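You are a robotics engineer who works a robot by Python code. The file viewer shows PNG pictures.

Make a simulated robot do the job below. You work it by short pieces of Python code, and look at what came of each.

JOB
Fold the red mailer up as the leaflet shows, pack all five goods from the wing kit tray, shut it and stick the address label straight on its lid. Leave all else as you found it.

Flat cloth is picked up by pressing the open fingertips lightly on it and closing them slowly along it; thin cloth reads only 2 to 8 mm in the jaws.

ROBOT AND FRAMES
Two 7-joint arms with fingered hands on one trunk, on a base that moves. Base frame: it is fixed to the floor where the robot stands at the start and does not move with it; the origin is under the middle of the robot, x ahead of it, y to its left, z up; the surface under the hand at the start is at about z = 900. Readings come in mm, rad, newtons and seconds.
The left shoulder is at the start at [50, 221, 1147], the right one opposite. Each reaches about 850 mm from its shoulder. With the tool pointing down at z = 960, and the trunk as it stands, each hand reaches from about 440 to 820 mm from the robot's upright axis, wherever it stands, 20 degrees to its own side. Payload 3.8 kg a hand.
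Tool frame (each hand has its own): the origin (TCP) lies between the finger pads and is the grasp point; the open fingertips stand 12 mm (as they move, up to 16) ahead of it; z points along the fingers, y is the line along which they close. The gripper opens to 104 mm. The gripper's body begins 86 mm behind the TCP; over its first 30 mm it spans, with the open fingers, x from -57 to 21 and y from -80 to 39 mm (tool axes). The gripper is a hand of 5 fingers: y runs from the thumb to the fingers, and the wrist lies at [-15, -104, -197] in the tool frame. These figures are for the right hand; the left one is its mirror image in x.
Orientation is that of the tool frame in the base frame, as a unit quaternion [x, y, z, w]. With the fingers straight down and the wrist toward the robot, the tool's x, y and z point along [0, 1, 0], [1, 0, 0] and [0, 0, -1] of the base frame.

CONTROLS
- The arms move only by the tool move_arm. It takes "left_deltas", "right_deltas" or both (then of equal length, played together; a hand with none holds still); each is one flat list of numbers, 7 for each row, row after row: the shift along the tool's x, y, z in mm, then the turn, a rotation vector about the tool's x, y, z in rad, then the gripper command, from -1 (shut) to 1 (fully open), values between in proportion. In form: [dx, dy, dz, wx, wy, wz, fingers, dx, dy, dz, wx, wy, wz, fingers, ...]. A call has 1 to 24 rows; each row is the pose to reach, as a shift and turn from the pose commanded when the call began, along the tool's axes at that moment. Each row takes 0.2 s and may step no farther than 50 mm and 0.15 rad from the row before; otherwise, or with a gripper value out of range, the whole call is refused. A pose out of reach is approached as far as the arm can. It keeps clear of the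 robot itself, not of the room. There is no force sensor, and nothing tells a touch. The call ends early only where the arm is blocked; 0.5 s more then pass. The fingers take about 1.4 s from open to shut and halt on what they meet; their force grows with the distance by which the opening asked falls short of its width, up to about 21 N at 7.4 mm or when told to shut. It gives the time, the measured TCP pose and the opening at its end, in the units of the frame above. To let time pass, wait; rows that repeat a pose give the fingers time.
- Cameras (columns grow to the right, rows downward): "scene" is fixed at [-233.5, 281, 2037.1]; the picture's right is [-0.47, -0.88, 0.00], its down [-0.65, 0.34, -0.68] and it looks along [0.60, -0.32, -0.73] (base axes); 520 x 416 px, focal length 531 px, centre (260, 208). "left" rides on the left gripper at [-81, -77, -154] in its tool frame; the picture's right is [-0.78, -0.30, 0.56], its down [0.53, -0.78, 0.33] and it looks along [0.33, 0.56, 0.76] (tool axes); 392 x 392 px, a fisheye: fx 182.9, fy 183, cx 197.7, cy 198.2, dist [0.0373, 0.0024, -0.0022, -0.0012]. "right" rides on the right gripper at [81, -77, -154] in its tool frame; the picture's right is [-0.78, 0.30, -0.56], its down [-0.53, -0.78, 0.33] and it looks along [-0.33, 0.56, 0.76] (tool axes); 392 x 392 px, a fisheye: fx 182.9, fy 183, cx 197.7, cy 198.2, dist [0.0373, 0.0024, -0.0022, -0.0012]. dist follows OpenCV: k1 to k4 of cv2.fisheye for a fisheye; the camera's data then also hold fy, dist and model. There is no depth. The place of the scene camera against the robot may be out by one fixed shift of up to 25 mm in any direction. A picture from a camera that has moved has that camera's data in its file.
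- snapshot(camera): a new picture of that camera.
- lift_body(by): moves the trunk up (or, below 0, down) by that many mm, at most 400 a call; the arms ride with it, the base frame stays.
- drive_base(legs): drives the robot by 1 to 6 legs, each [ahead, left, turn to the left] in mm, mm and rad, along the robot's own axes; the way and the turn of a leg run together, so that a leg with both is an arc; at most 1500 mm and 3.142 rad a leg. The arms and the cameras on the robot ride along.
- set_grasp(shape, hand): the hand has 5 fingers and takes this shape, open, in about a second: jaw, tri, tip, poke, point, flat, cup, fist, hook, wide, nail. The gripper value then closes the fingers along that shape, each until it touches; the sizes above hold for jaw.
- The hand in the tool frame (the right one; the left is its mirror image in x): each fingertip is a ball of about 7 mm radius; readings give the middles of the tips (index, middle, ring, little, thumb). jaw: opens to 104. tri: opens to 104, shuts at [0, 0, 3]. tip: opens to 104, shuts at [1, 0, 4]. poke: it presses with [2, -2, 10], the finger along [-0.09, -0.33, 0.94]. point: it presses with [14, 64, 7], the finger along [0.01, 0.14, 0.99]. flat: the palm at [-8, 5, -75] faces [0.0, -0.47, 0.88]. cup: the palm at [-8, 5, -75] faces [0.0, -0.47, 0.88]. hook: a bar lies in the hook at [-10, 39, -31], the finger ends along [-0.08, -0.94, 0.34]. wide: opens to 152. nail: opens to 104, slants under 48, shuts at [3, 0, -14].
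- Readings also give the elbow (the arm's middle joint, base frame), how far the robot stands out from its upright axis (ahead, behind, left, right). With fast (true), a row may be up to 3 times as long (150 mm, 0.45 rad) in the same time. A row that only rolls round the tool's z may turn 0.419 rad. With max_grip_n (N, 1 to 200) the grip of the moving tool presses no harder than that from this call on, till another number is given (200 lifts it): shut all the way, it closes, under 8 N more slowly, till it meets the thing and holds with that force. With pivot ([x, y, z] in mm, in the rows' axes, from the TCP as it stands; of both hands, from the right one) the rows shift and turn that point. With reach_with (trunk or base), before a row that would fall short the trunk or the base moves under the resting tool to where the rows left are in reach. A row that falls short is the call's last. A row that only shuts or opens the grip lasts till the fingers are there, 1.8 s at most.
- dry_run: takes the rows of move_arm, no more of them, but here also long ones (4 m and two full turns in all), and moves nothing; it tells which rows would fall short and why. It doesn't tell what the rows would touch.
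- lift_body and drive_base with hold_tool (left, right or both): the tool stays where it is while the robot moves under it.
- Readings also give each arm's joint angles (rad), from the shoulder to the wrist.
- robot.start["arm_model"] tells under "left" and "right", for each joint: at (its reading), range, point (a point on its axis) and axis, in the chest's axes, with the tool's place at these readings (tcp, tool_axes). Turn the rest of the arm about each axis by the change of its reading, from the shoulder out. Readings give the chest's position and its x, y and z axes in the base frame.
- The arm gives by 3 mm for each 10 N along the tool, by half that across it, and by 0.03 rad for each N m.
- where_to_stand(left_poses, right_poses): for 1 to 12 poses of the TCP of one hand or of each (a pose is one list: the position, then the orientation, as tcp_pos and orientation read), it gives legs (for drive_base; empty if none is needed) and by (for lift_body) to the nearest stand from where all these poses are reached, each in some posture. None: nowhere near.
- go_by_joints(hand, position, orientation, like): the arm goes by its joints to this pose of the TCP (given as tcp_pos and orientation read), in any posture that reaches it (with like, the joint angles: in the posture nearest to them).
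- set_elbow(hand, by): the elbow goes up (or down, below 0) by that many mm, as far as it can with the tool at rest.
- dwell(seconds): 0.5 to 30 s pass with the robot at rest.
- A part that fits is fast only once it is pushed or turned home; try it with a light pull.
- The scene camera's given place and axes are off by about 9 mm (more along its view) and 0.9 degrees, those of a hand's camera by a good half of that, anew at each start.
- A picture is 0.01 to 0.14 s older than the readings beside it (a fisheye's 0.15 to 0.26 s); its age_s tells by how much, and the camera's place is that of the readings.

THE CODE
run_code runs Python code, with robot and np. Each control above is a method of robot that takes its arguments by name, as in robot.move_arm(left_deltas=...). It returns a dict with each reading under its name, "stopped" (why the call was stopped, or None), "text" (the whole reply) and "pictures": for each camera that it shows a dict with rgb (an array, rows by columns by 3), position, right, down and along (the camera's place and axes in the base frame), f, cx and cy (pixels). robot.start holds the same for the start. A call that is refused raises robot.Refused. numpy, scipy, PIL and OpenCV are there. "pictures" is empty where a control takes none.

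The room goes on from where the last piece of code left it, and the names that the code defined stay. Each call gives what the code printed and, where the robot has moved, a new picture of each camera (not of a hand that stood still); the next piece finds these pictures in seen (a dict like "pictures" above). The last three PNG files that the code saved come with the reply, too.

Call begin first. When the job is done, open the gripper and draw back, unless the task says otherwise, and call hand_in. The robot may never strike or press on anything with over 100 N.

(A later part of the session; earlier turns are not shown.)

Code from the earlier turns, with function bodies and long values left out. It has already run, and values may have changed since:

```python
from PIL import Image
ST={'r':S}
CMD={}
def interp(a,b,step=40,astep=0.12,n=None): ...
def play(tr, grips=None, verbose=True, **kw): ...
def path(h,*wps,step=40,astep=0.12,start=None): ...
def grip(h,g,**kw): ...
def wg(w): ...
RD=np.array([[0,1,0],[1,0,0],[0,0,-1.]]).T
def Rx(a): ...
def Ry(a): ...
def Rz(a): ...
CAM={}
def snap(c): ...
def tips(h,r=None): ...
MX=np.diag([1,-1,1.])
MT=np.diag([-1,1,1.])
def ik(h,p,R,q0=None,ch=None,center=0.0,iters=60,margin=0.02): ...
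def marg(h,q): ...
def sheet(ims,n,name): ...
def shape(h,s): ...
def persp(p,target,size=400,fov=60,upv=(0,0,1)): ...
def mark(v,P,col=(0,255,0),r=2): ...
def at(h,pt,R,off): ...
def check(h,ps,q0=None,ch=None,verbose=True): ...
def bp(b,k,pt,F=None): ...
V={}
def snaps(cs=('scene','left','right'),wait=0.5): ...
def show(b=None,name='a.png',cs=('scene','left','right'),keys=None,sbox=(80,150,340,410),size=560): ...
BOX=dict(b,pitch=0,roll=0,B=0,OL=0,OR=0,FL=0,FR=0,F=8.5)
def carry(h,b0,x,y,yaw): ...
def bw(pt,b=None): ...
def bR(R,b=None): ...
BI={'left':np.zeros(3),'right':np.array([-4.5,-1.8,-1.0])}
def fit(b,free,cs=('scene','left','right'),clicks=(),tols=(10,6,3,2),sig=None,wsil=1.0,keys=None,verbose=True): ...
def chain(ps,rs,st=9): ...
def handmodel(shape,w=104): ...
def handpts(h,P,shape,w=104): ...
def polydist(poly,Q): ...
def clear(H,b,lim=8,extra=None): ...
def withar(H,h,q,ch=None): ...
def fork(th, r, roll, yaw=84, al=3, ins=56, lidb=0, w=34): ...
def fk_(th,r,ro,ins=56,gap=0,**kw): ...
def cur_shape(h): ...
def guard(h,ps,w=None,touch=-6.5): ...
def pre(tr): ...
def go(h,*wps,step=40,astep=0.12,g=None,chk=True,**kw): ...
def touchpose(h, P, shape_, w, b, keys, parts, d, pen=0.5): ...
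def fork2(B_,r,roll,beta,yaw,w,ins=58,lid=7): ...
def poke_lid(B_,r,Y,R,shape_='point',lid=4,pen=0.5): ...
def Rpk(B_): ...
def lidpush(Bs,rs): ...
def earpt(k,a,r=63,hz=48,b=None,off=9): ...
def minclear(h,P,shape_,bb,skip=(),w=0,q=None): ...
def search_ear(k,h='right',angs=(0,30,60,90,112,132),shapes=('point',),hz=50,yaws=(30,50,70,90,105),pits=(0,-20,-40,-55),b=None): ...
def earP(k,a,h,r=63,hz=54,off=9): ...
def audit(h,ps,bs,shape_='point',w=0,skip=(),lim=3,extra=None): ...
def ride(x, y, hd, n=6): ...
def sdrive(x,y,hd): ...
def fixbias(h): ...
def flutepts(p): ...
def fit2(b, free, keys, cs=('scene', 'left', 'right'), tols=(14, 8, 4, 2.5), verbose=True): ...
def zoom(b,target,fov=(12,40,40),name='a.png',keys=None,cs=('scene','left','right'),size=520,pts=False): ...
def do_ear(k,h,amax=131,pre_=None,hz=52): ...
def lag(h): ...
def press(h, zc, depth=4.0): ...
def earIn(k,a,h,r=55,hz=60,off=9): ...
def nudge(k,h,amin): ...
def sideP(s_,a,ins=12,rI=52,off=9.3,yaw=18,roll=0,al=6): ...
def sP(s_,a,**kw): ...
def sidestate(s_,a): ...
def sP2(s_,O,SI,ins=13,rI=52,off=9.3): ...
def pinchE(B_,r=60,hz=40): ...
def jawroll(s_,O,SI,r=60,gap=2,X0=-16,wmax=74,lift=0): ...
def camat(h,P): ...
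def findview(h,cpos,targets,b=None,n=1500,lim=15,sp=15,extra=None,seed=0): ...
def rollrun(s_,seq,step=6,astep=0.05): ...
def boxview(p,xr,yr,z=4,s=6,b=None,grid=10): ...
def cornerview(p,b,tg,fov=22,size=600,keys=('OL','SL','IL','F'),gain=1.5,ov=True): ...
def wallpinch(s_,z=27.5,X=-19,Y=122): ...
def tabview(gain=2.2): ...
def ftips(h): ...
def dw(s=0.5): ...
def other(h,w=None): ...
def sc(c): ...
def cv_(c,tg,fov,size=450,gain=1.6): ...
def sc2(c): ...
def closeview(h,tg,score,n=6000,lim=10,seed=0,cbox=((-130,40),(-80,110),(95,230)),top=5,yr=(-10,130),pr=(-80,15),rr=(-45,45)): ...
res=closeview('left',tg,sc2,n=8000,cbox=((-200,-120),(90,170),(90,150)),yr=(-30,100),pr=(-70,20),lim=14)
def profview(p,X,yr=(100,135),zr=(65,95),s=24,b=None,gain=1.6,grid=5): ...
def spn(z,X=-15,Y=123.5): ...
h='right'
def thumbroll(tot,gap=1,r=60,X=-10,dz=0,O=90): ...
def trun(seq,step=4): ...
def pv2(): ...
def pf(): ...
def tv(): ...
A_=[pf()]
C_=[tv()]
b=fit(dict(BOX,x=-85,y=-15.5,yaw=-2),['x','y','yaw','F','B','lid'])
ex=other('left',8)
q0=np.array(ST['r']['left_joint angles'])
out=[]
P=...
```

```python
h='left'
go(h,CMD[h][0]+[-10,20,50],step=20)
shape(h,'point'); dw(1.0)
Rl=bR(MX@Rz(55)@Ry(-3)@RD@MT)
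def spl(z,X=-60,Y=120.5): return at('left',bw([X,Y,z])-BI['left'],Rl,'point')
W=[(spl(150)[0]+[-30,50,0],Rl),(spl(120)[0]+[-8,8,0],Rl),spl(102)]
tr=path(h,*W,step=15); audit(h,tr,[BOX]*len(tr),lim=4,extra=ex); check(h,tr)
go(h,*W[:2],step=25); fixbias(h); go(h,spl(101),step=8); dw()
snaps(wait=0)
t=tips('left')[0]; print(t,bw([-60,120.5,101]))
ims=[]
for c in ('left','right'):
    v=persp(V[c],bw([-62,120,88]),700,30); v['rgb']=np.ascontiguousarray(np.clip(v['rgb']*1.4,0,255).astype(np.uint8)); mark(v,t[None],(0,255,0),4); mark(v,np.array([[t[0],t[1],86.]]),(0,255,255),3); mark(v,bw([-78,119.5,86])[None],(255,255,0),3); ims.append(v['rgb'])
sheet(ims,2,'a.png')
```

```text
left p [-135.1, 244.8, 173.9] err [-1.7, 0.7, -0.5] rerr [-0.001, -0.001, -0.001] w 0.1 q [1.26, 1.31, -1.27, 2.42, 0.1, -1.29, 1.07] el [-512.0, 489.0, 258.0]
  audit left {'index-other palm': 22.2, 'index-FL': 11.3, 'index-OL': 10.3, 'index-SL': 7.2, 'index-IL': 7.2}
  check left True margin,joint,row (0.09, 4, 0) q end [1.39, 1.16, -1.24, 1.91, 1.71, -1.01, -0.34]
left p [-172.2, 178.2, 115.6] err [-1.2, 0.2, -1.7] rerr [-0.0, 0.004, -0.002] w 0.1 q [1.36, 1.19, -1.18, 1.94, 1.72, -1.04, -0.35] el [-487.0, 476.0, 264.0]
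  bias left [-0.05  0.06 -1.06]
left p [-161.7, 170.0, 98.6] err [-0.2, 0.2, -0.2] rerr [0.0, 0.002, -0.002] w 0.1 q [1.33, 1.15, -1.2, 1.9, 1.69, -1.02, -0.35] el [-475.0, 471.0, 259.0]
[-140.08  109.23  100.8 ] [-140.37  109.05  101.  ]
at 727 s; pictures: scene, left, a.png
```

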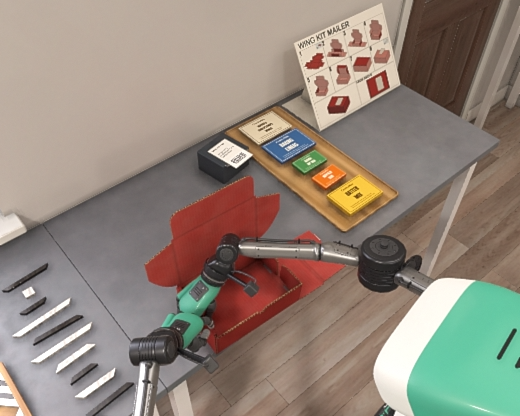

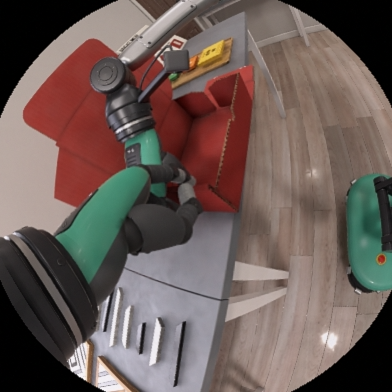

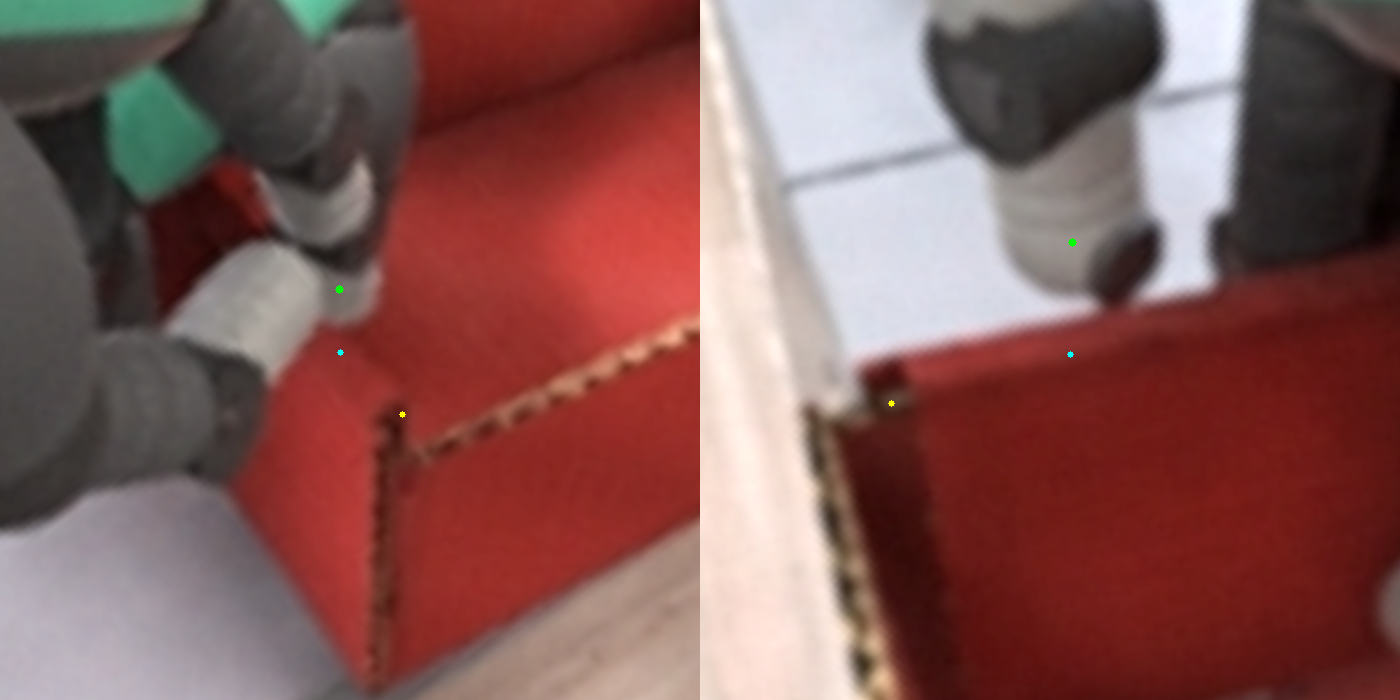

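```python
def rv():
    p=snap('right')
    return (np.clip(persp(p,bw([-70,120,84]),450,20)['rgb']*1.6,0,255).astype(np.uint8),np.clip(persp(p,bw([-45,116,6]),450,20)['rgb']*2.4,0,255).astype(np.uint8))
A_=[];C_=[]
play({'left':interp(CMD['left'],spl(94,Y=122.3),3)},verbose=False); dw()
grip('right',-1,verbose=False,max_grip_n=5); dw(0.8); print(ftips('right'),ST['r']['right_width'],np.round(lag('left'),1))
a,c=rv(); A_.append(a); C_.append(c)
for z in (91,89,87,85,83):
    play({'left':interp(CMD['left'],spl(z,Y=122.3),2)},verbose=False); dw()
    print(z,np.round(lag('left'),1),np.round(tips('left')[0],1),ftips('right'),np.round(lag('right'),1))
    if z in (89,85,83): a,c=rv(); A_.append(a); C_.append(c)
sheet(A_+C_,4,'a.png')
```

```text
f 9.3 th -10.7 d 20.0 8.7 [ 1.3  1.4 -0.9]
91 [ 0.2  2.  -0.9] [-140.1  113.8   91.5] f 9.3 th -11.4 d 20.7 [-0.4  0.3  2.5]
89 [-0.1 -0.6 -0.6] [-139.9  110.7   90.3] f 9.3 th -11.4 d 20.7 [-0.5  0.4  2.5]
87 [-0.3 -0.1  2.4] [-140.1  110.8   91.7] f 8.8 th -11.8 d 20.6 [-0.6  0.3  2.5]
85 [ 0.1 -0.   3.9] [-139.9  110.9   91.4] f 8.8 th -11.8 d 20.6 [-0.7  0.3  2.5]
83 [0.4 0.3 4.3] [-139.7  111.1   90.1] f 8.8 th -11.8 d 20.6 [-0.7  0.2  2.5]
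at 741 s; pictures: scene, left, a.png
```

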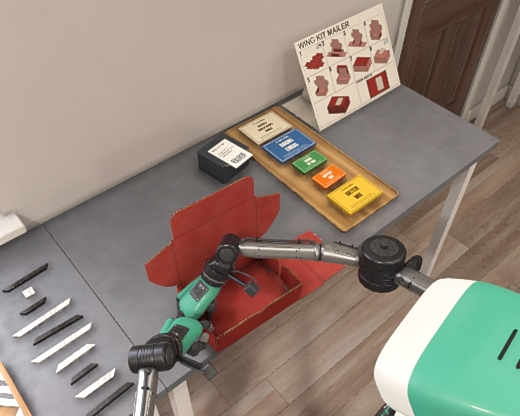

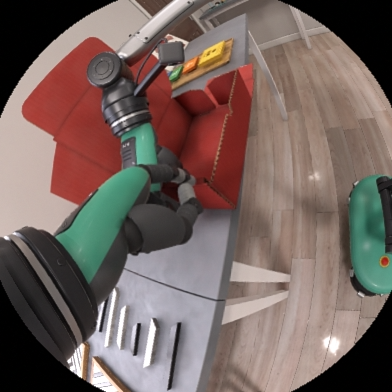

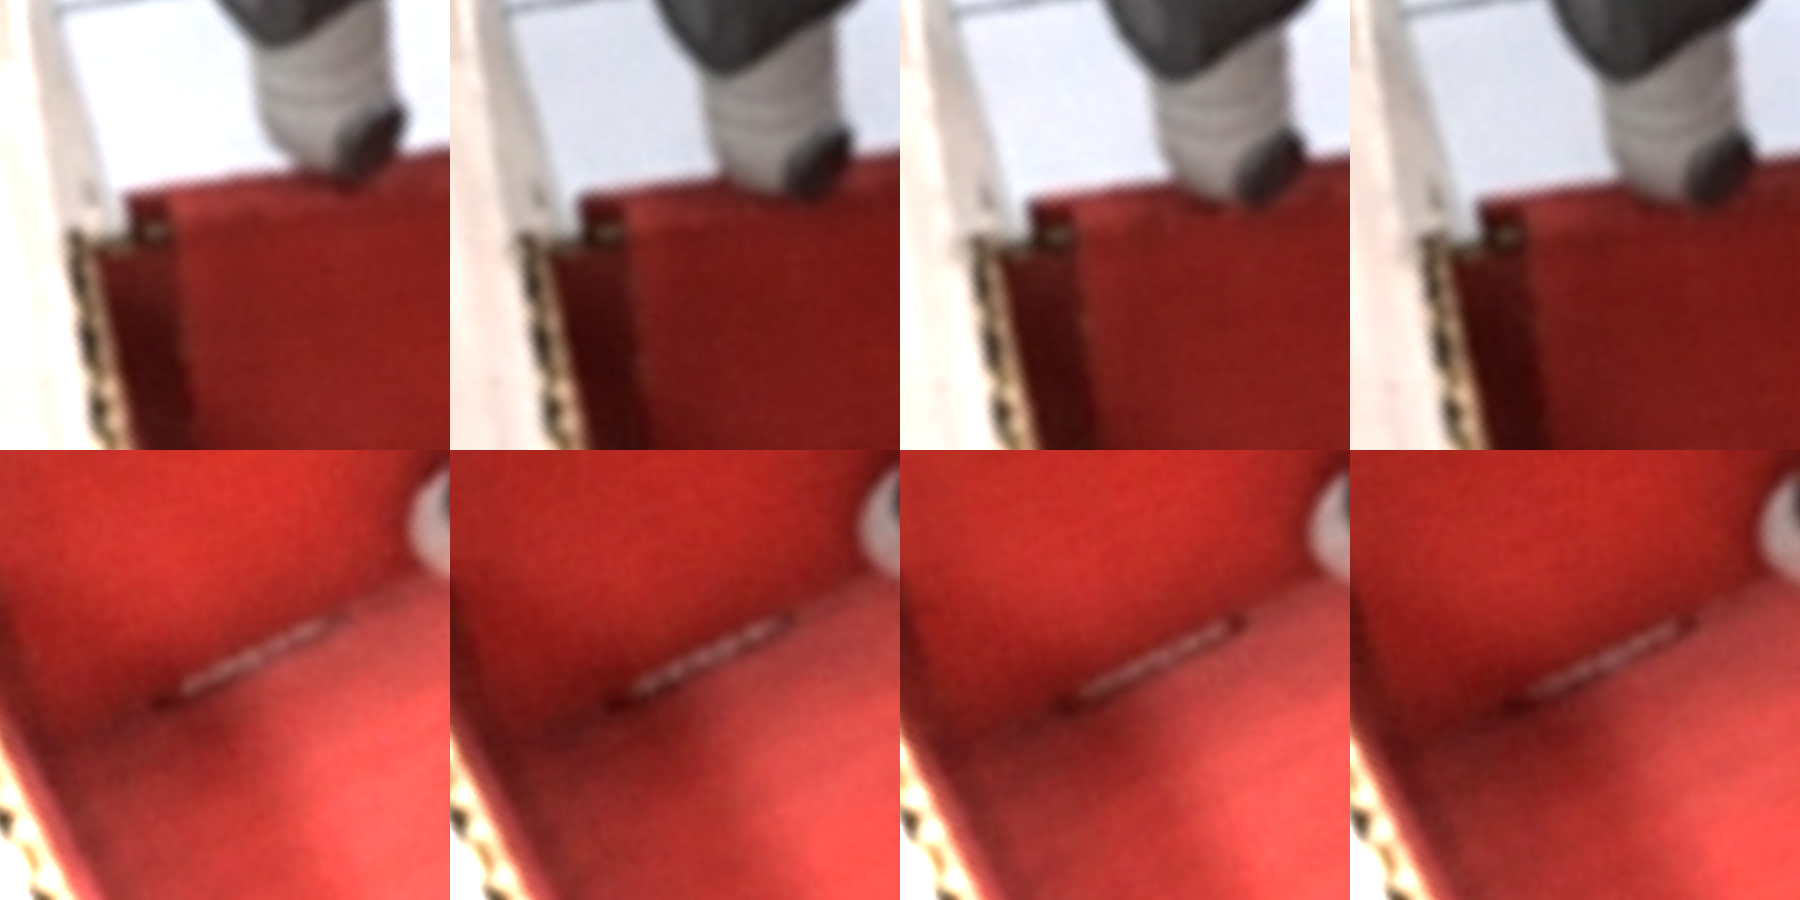

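```python
A_=[];C_=[]
for z in (81,79,77,75):
    play({'left':interp(CMD['left'],spl(z,Y=122.3),2)},verbose=False); dw()
    print(z,np.round(lag('left'),1),np.round(tips('left')[0],1),ST['r']['left_fingertips'][0],ftips('right'),np.round(lag('right'),1))
    a,c=rv(); A_.append(a); C_.append(c)
    if lag('left')[2]>10: break
sheet(A_+C_,len(A_),'a.png')
```

```text
81 [ 1.  -0.   6.2] [-139.8  111.1   90. ] [-13.7, 62.6, 0.0] f 8.9 th -11.8 d 20.7 [-0.8  0.3  2.8]
79 [ 0.7 -0.5  7.7] [-140.5  111.1   90.1] [-13.9, 62.1, -0.3] f 9.0 th -11.8 d 20.8 [-0.9  0.7  2. ]
77 [0.3 0.3 9.3] [-140.4  110.9   90.4] [-13.9, 63.3, -0.6] f 9.0 th -11.5 d 20.5 [-1.   0.6  2.1]
75 [ 0.5 -2.3  9.4] [-140.2  109.6   87.8] [-13.4, 62.1, 0.3] f 9.0 th -11.5 d 20.5 [-1.1  0.6  2.2]
at 752 s; pictures: scene, left, a.png
```

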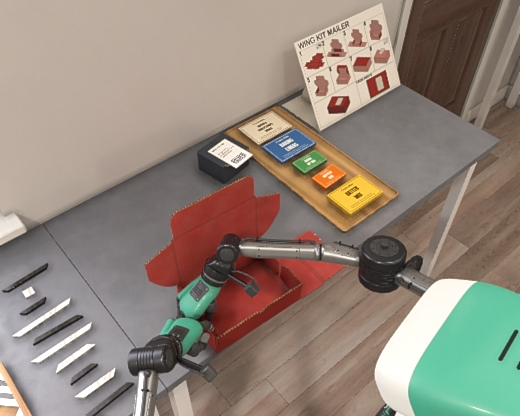

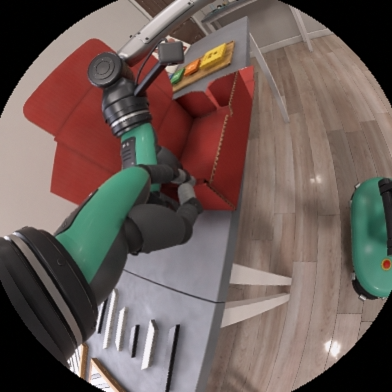

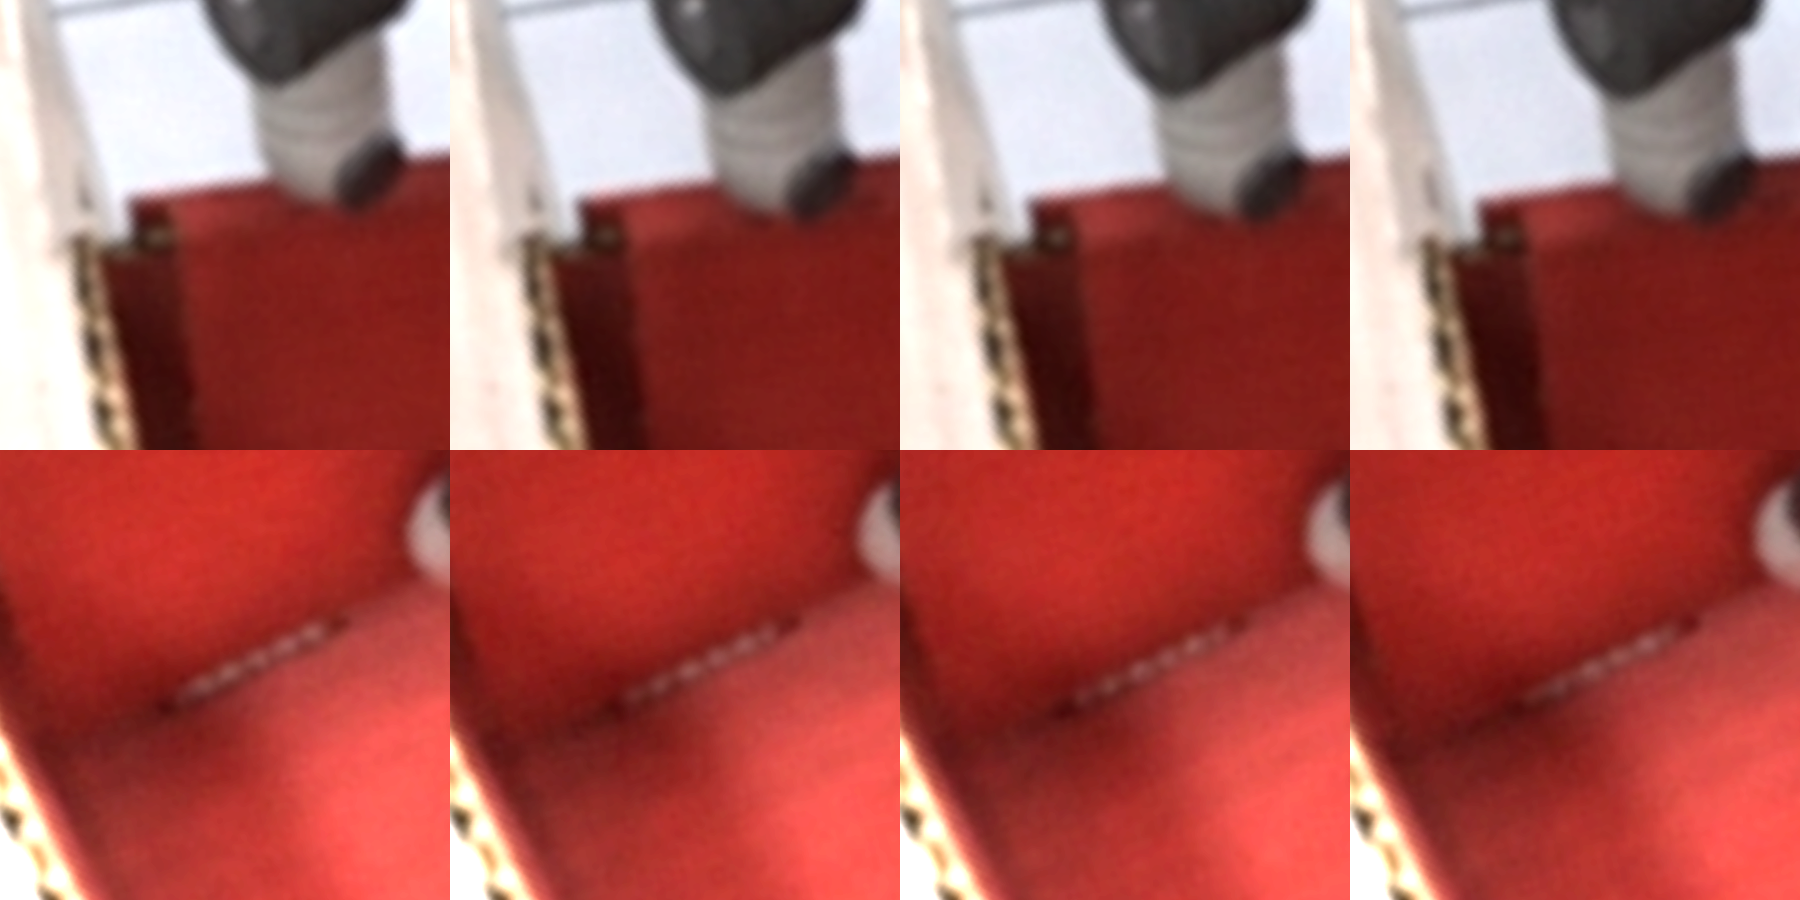

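```python
A_=[];C_=[]
grip('right',wg(22),verbose=False); dw(0.8); print(ftips('right'),np.round(lag('left'),1)); a,c=rv(); A_.append(a); C_.append(c)
for z in (82,88,97):
    play({'left':interp(CMD['left'],spl(z,Y=122.3),2)},verbose=False); dw()
    print(z,np.round(lag('left'),1),np.round(tips('left')[0],1),ftips('right'))
    a,c=rv(); A_.append(a); C_.append(c)
sheet(A_+C_,len(A_),'a.png')
```

```text
f 18.3 th -18.6 d 36.9 [-0.9 -2.1 10.6]
82 [1.6 0.6 6.2] [-139.8  112.5   90.7] f 18.3 th -18.6 d 36.9
88 [ 0.6 -0.3  1. ] [-141.4  112.2   90.6] f 18.3 th -18.6 d 36.9
97 [ 1.7  1.5 -1.5] [-138.8  111.3   97.2] f 18.3 th -18.6 d 36.9
at 762 s; pictures: scene, right, left, a.png
```

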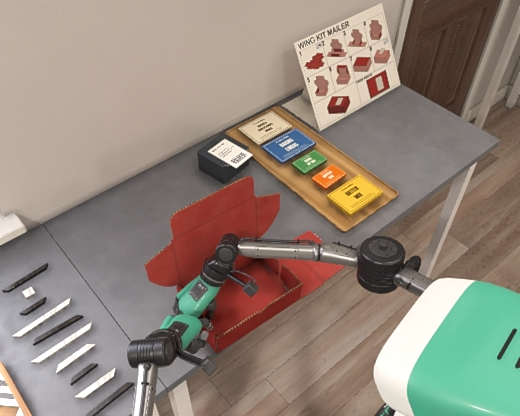

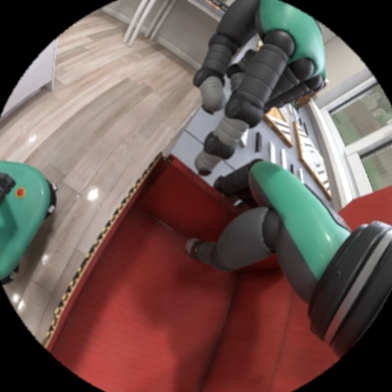

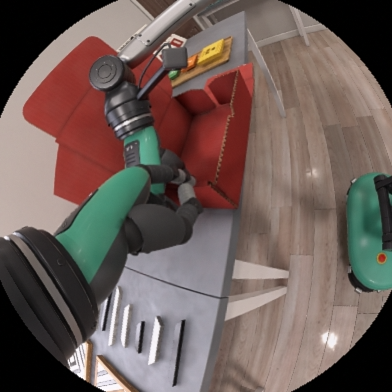

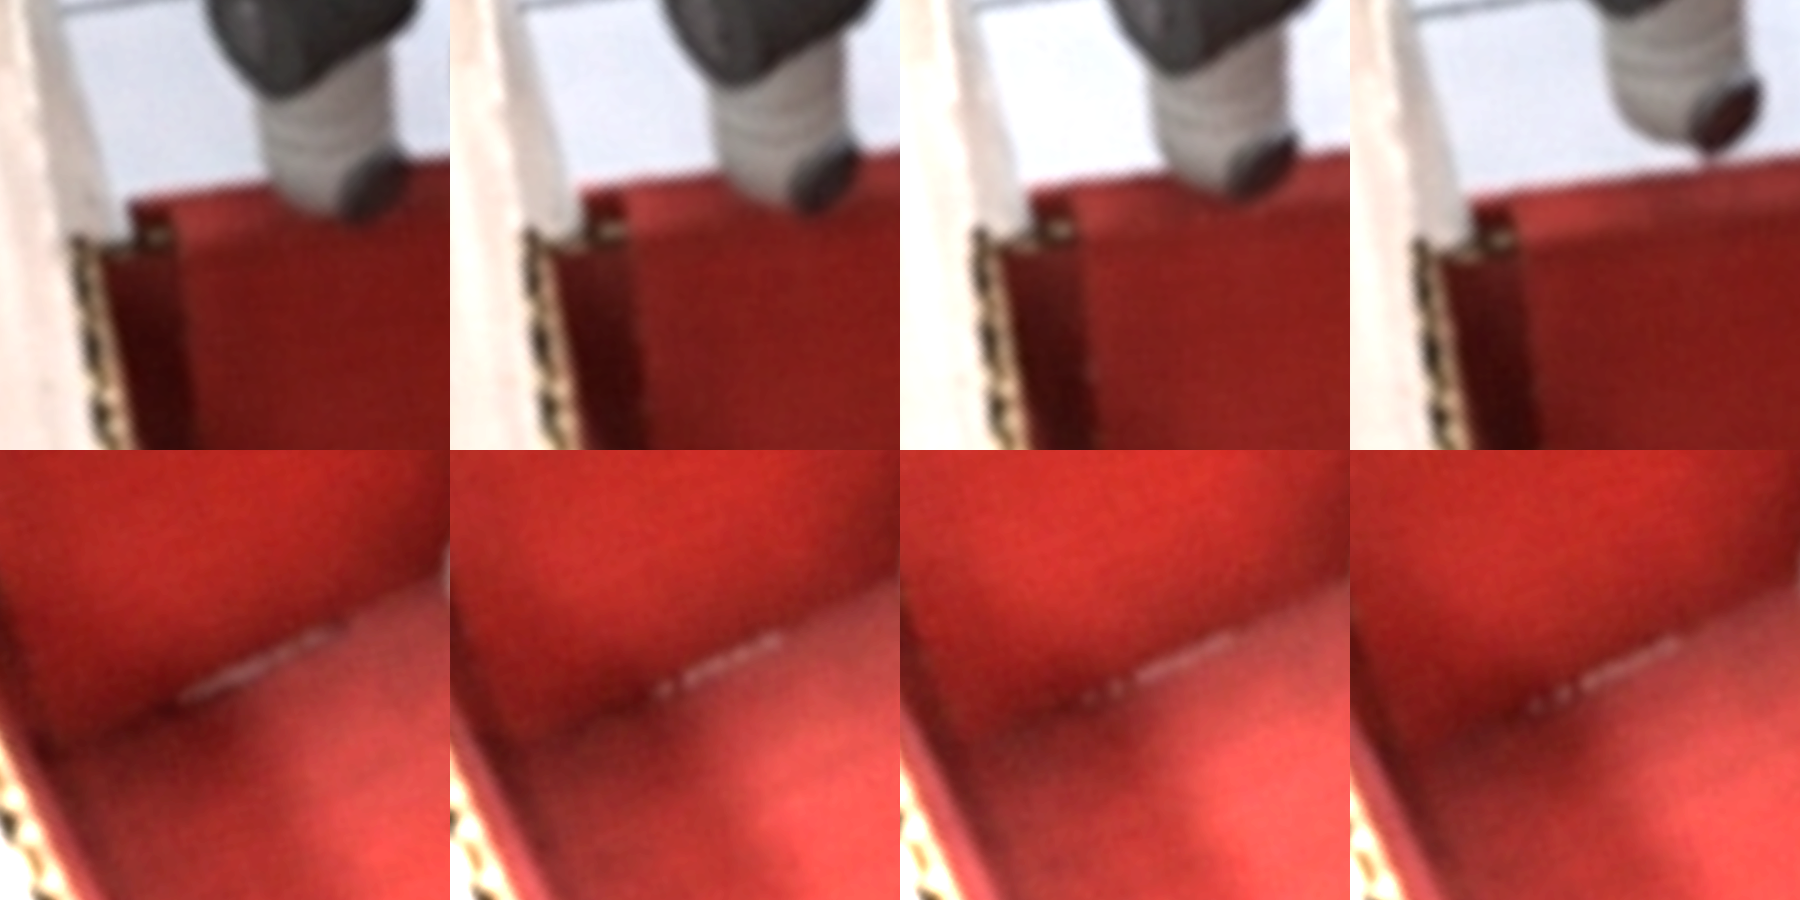

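```python
go('left',CMD['left'][0]+[-10,10,15],step=10)
grip('right',wg(45),verbose=False); dw(2.0); print(ftips('right'))
snaps(wait=0)
a,c=rv(); sheet([a,c],2,'a.png')
zoom(None,bw([-20,110,30]),fov=(12,50,60),name='b.png',size=600)
```

```text
left p [-170.9, 182.9, 109.4] err [0.6, 1.3, -0.4] rerr [0.001, -0.0, -0.002] w 0.0 q [1.32, 1.2, -1.16, 1.93, 1.72, -1.04, -0.37] el [-485.0, 475.0, 262.0]
f 29.3 th -29.7 d 59.0
at 766 s; pictures: scene, right, left, a.png, b.png
```

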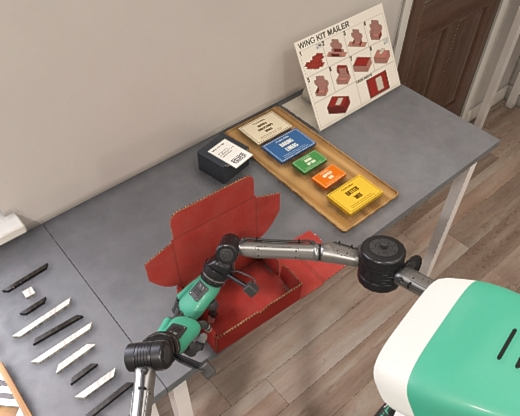

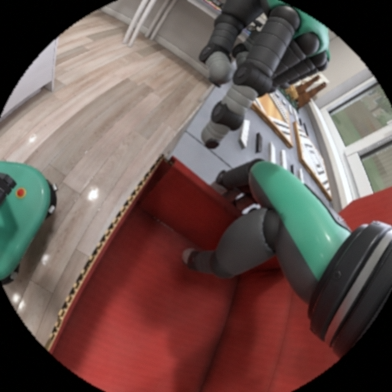

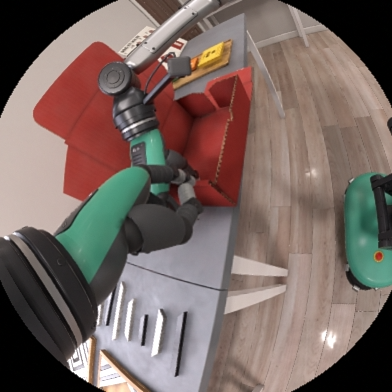

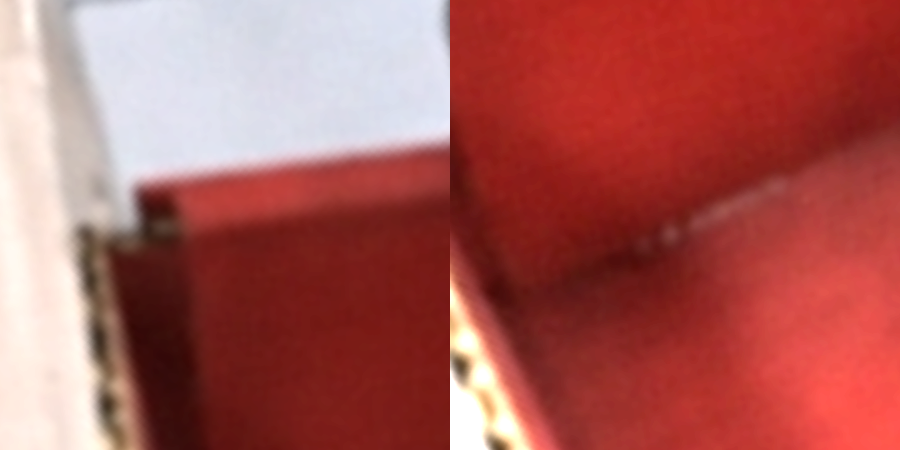

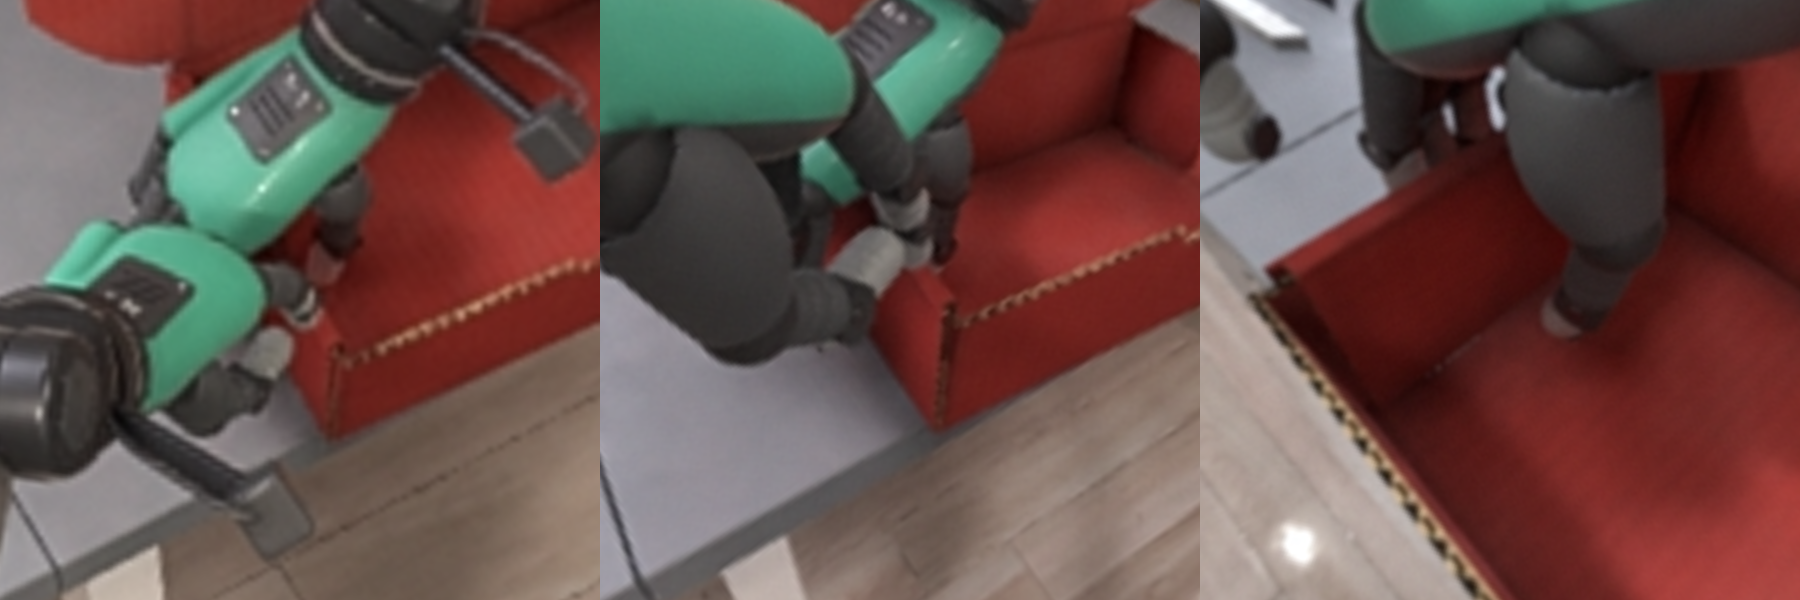

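```python
grip('right',wg(30),verbose=False); dw()
A_=[];C_=[]
go('left',spl(100,X=-57,Y=121),step=8); dw(); a,c=rv(); A_.append(a); C_.append(c)
for z in (90,84,79,75,72):
    play({'left':interp(CMD['left'],spl(z,X=-57,Y=121.5),2)},verbose=False); dw()
    print(z,np.round(lag('left'),1),np.round(tips('left')[0],1),ST['r']['left_fingertips'][0])
    if z in (79,72): a,c=rv(); A_.append(a); C_.append(c)
    if lag('left')[2]>13: break
dw(2.0)
play({'left':interp(CMD['left'],spl(100,X=-57,Y=121.5),4)},verbose=False); dw(1.0); a,c=rv(); A_.append(a); C_.append(c)
sheet(A_+C_,len(A_),'a.png')
```

```text
left p [-158.1, 171.3, 95.9] err [0.4, 1.1, -1.9] rerr [0.001, -0.0, -0.004] w 0.0 q [1.31, 1.14, -1.18, 1.88, 1.68, -1.02, -0.36] el [-472.0, 469.0, 254.0]
90 [ 0.5 -0.3  0. ] [-137.   108.6   91.8] [-14.4, 63.7, -0.6]
84 [ 0.6 -1.1  2.4] [-136.8  108.6   88.5] [-14.2, 63.0, -0.1]
79 [ 1.3 -1.2  7.1] [-136.5  108.8   88.7] [-14.1, 62.7, 0.2]
75 [ 1.2 -0.6  9.4] [-135.1  108.5   88.6] [-13.2, 64.4, -0.5]
72 [ 0.2 -2.4 12.6] [-137.4  107.    88.6] [-14.3, 63.4, 0.1]
at 787 s; pictures: scene, right, left, a.png
```

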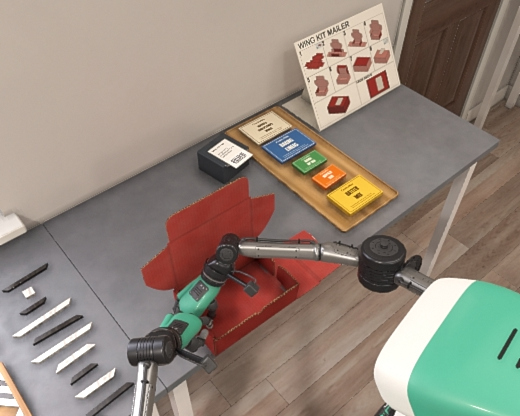

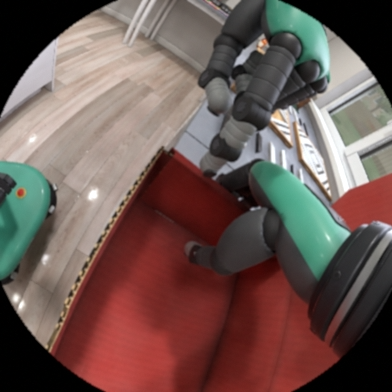

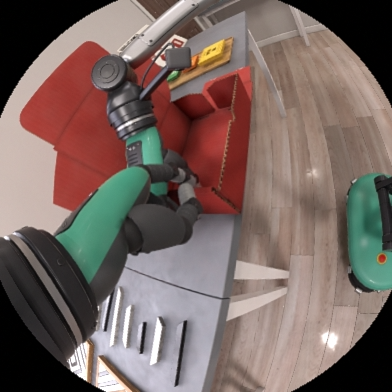

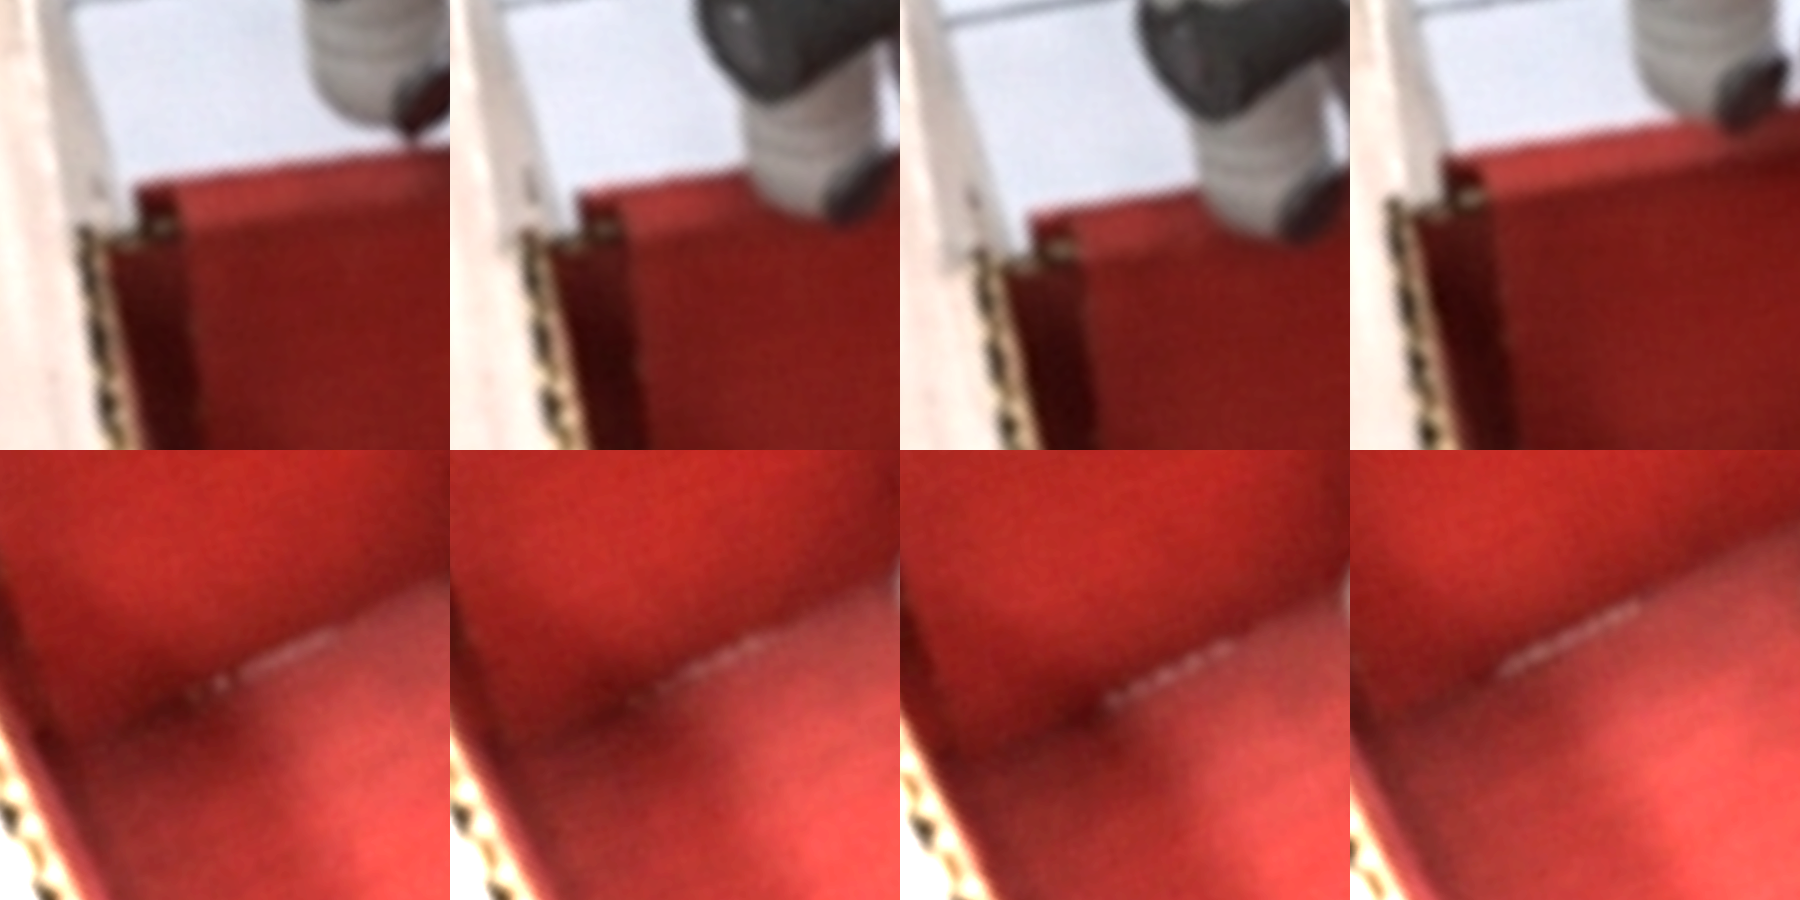

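```python
go('left',CMD['left'][0]+[-25,40,35],step=15)
grip('right',wg(44),verbose=False,max_grip_n=200); dw()
go('right',CMD['right'][0]+[0,3,0],CMD['right'][0]+[0,3,100],step=12)
go('right',CMD['right'][0]+[-20,-200,30],step=30)
snaps(wait=0.5); BOX.update(SL=86,IL=94)
b=fit(dict(BOX,y=-11),['x','y','yaw','F','B','lid','OL']); BOX.update({k:b[k] for k in ('x','y','yaw','B','lid')})
b=fit2(dict(BOX,FR=90,BR=90),['BR','FR'],['BR','FR'])
Rv=res[4][1]; cpos=bw([-150,112,103]); P=(cpos-Rv@CAM['left'][0],Rv)
W=[(P[0]+[-30,10,70],P[1]),P]; ex=other('left'); h='left'
tr=path(h,*W,step=15,astep=0.08); audit(h,tr,[BOX]*len(tr),'point',0,lim=6,extra=ex)
go(h,*W,step=25); snaps(wait=0.8)
Image.fromarray(profview(V['left'],-78,yr=(105,135),zr=(70,92),s=26,gain=1.8)).save('a.png')
show(b,'b.png',sbox=(80,140,360,416))
```

```text
left p [-183.7, 212.9, 132.3] err [-0.2, 2.2, -0.5] rerr [0.003, -0.002, -0.002] w 95.8 q [1.33, 1.29, -1.12, 1.95, 1.81, -1.08, -0.43] el [-510.0, 487.0, 273.0]
right p [-91.6, 109.6, 129.5] err [-1.2, 0.7, 2.1] rerr [0.004, -0.0, 0.002] w 42.4 q [1.65, 0.04, -1.41, 0.85, 1.92, -1.22, -0.83] el [-324.0, -210.0, 295.0]
right p [-112.8, -91.0, 159.2] err [-2.4, 0.1, 1.8] rerr [0.004, -0.002, -0.001] w 43.0 q [1.62, 0.63, -1.32, 1.35, 1.98, -1.36, -0.88] el [-364.0, -376.0, 289.0]
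{'x': -84.7, 'y': -8.9, 'yaw': -1.5, 'F': 86.2, 'B': 85.6, 'lid': 2.0, 'OL': 89.0} {'scene': (347, 1533), 'left': (350, 380), 'right': (524, 716)}
{'BR': 91.1, 'FR': 91.2} {'scene': 31, 'left': 10, 'right': 279}
  audit left {}
left p [-88.2, 221.2, 70.0] err [-3.6, 0.1, -1.2] rerr [0.002, 0.001, 0.005] w 95.8 q [1.05, 1.06, -1.34, 2.13, -0.21, -1.23, 1.18] el [-473.0, 454.0, 206.0]
at 799 s; pictures: scene, right, left, a.png, b.png
```

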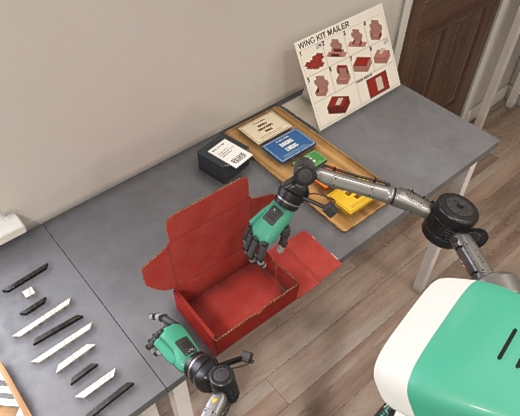

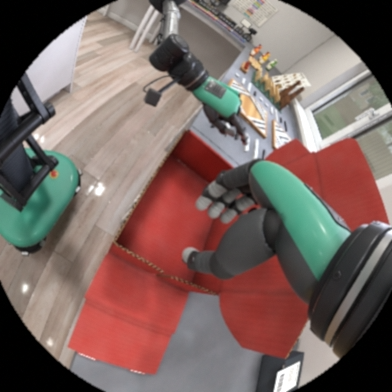

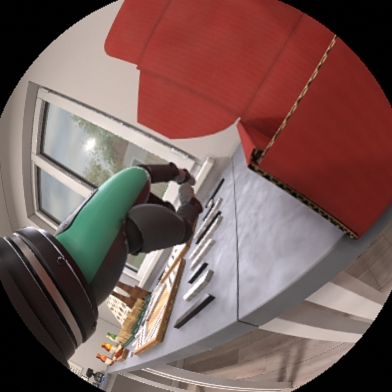

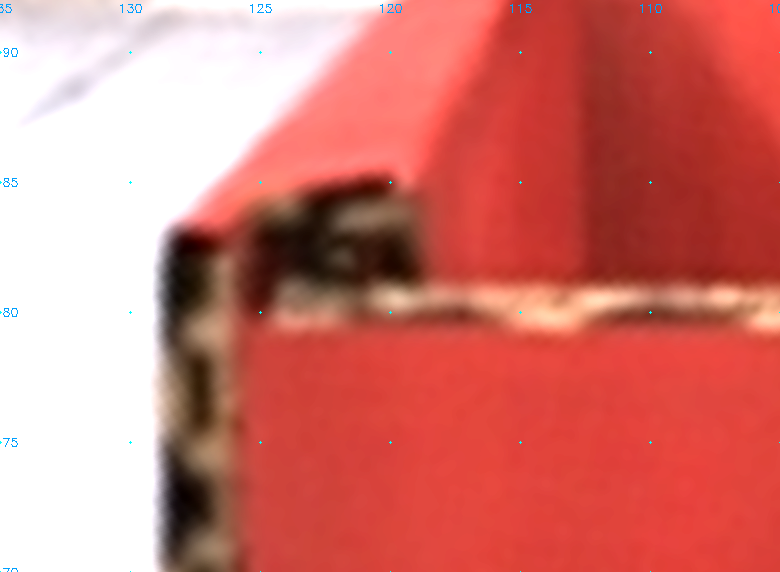

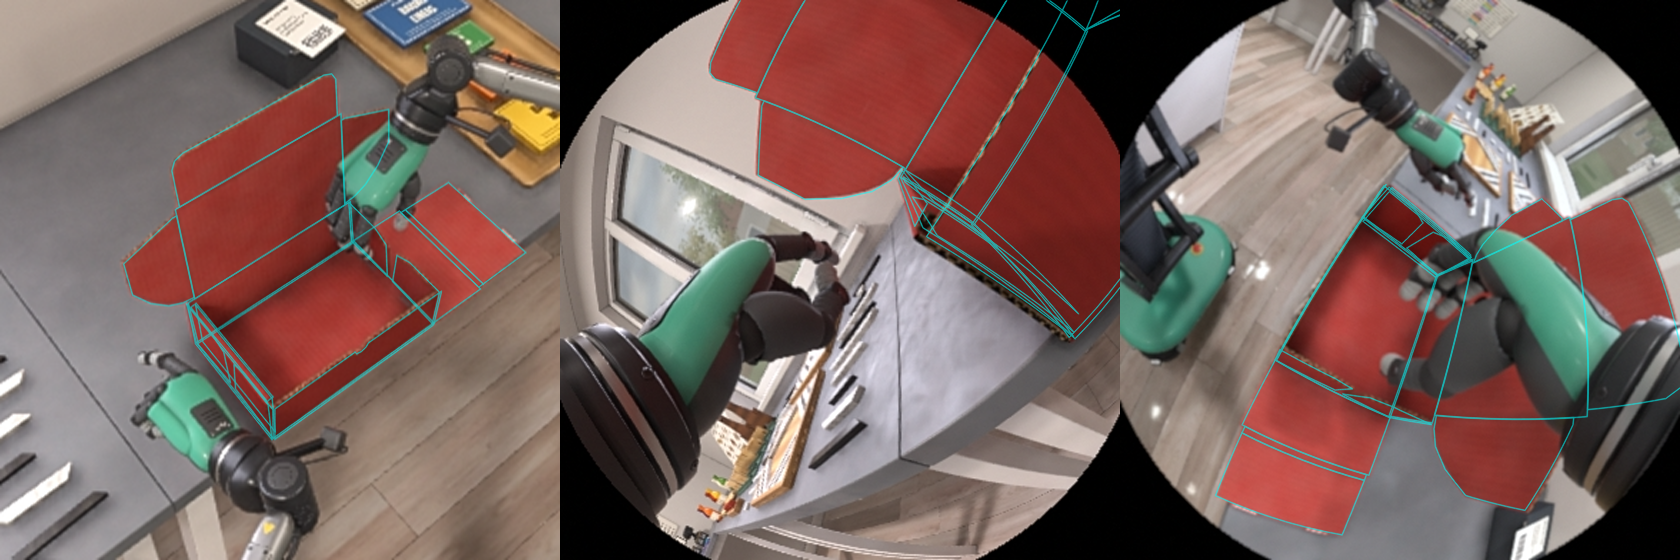

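```python
BOX.update(F=85.5,FR=91,BR=91,OL=89.5,SL=80,IL=100)
h='left'
go(h,CMD[h][0]+[-30,10,90],step=25)
shape(h,'jaw'); dw(1.0); grip(h,wg(60))
# right hand out of the way, toward the front right
go('right',(np.array([-200,-260,190.]),Rz(45)@Ry(-10)@RD),step=30)
def lhold(X,z,Y=32,tilt=0): return (bw([X,Y,z])-BI['left']*[1,1,0],bR(MX@Ry(tilt)@Rz(90)@RD@MT))
ex=other('left')
W=[(lhold(-50,150)[0]+[-20,70,0],lhold(-50,150)[1]),lhold(-52,120,tilt=8),lhold(-54,20,tilt=8)]
tr=path(h,*W,step=15,astep=0.08); audit(h,tr,[BOX]*len(tr),'jaw',60,lim=2,extra=ex); check(h,tr)
for X in (-62,-66,-68): print(X,clear(handpts(h,lhold(X,20,tilt=8),'jaw',60),BOX,8))
```

```text
left p [-115.2, 229.6, 163.4] err [-0.6, -1.5, 2.2] rerr [0.001, 0.005, 0.001] w 95.8 q [1.18, 1.18, -1.23, 2.33, 0.04, -1.31, 1.04] el [-489.0, 474.0, 240.0]
left p [-115.1, 229.7, 163.2] err [-0.5, -1.4, 2.0] rerr [0.001, 0.003, 0.003] w 59.9 q [1.18, 1.18, -1.23, 2.33, 0.04, -1.31, 1.04] el [-489.0, 474.0, 240.0]
right p [-198.6, -260.5, 189.1] err [1.4, -0.5, -0.9] rerr [0.004, -0.003, -0.004] w 43.0 q [1.55, 1.52, -1.25, 2.08, 1.86, -0.96, -0.25] el [-573.0, -519.0, 301.0]
  audit left {'index-base': 5.5, 'index-table': 9.5, 'middle-base': 2.1, 'middle-table': 6.1, 'ring-base': 3.7, 'ring-table': 7.7, 'thumb-base': 5.7, 'thumb-table': 9.7}
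  check left True margin,joint,row (0.18, 4, 0) q end [1.36, 0.49, -1.33, 1.25, 1.88, -1.26, -0.91]
-62 {'index-base': 6.6, 'index-F': 5.6, 'middle-base': 3.2, 'middle-table': 7.2, 'ring-base': 4.8, 'thumb-base': 6.7}
-66 {'index-base': 6.6, 'index-F': 1.6, 'middle-base': 3.2, 'middle-table': 7.2, 'ring-base': 4.8, 'thumb-base': 6.7, 'thumb-F': 7.6}
-68 {'index-base': 6.6, 'index-F': -0.4, 'middle-base': 3.2, 'middle-table': 7.2, 'ring-base': 4.8, 'thumb-base': 6.7, 'thumb-F': 5.7}
at 805 s; pictures: scene, right, left
```

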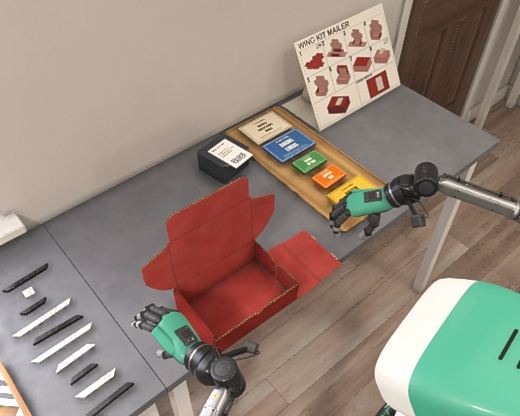

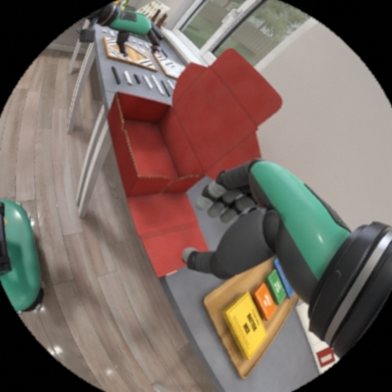

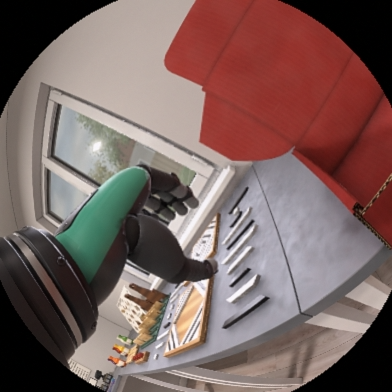

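```python
go(h,W[0],lhold(-52,120,Y=0,tilt=8),step=25); fixbias(h)
go(h,lhold(-56,22,Y=0,tilt=8),step=12)
go(h,lhold(-68,22,Y=0,tilt=8),lhold(-79,22,Y=0,tilt=8),step=3); dw()
go(h,lhold(-45,30,Y=25,tilt=0),step=8)
snaps(wait=0.6)
b=fit(dict(BOX,x=BOX['x']-10),['x','y','yaw','F','B','lid']); show(b,'a.png',sbox=(80,140,360,416))
print('flap front edge',bp(b,'IR',(-77.5,-266)))
```

```text
left p [-136.4, -7.3, 119.6] err [0.3, 0.3, -0.4] rerr [0.002, 0.003, 0.001] w 60.8 q [1.51, 0.42, -1.26, 1.26, 1.9, -1.38, -0.75] el [-338.0, 305.0, 258.0]
  bias left [ 0.3   0.18 -0.53]
left p [-142.9, -5.5, 19.4] err [-1.9, 2.1, -2.6] rerr [0.001, 0.001, 0.001] w 60.8 q [1.36, 0.44, -1.34, 1.26, 1.85, -1.24, -0.85] el [-345.0, 312.0, 221.0]
left p [-163.2, -5.8, 20.9] err [0.8, 1.2, -1.1] rerr [0.002, 0.001, 0.003] w 60.3 q [1.35, 0.49, -1.34, 1.38, 1.83, -1.21, -0.78] el [-354.0, 325.0, 221.0]
left p [-128.9, 18.0, 30.6] err [0.4, 0.9, 0.6] rerr [0.003, 0.006, 0.002] w 60.8 q [1.36, 0.54, -1.31, 1.38, 1.78, -1.17, -0.88] el [-358.0, 339.0, 222.0]
{'x': -96.0, 'y': -8.4, 'yaw': -2.6, 'F': 87.5, 'B': 85.6, 'lid': 1.5} {'scene': (374, 1569), 'left': (650, 887), 'right': (374, 499)}
flap front edge [-185.39 -270.65    2.5 ]
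at 817 s; pictures: scene, left, a.png
```

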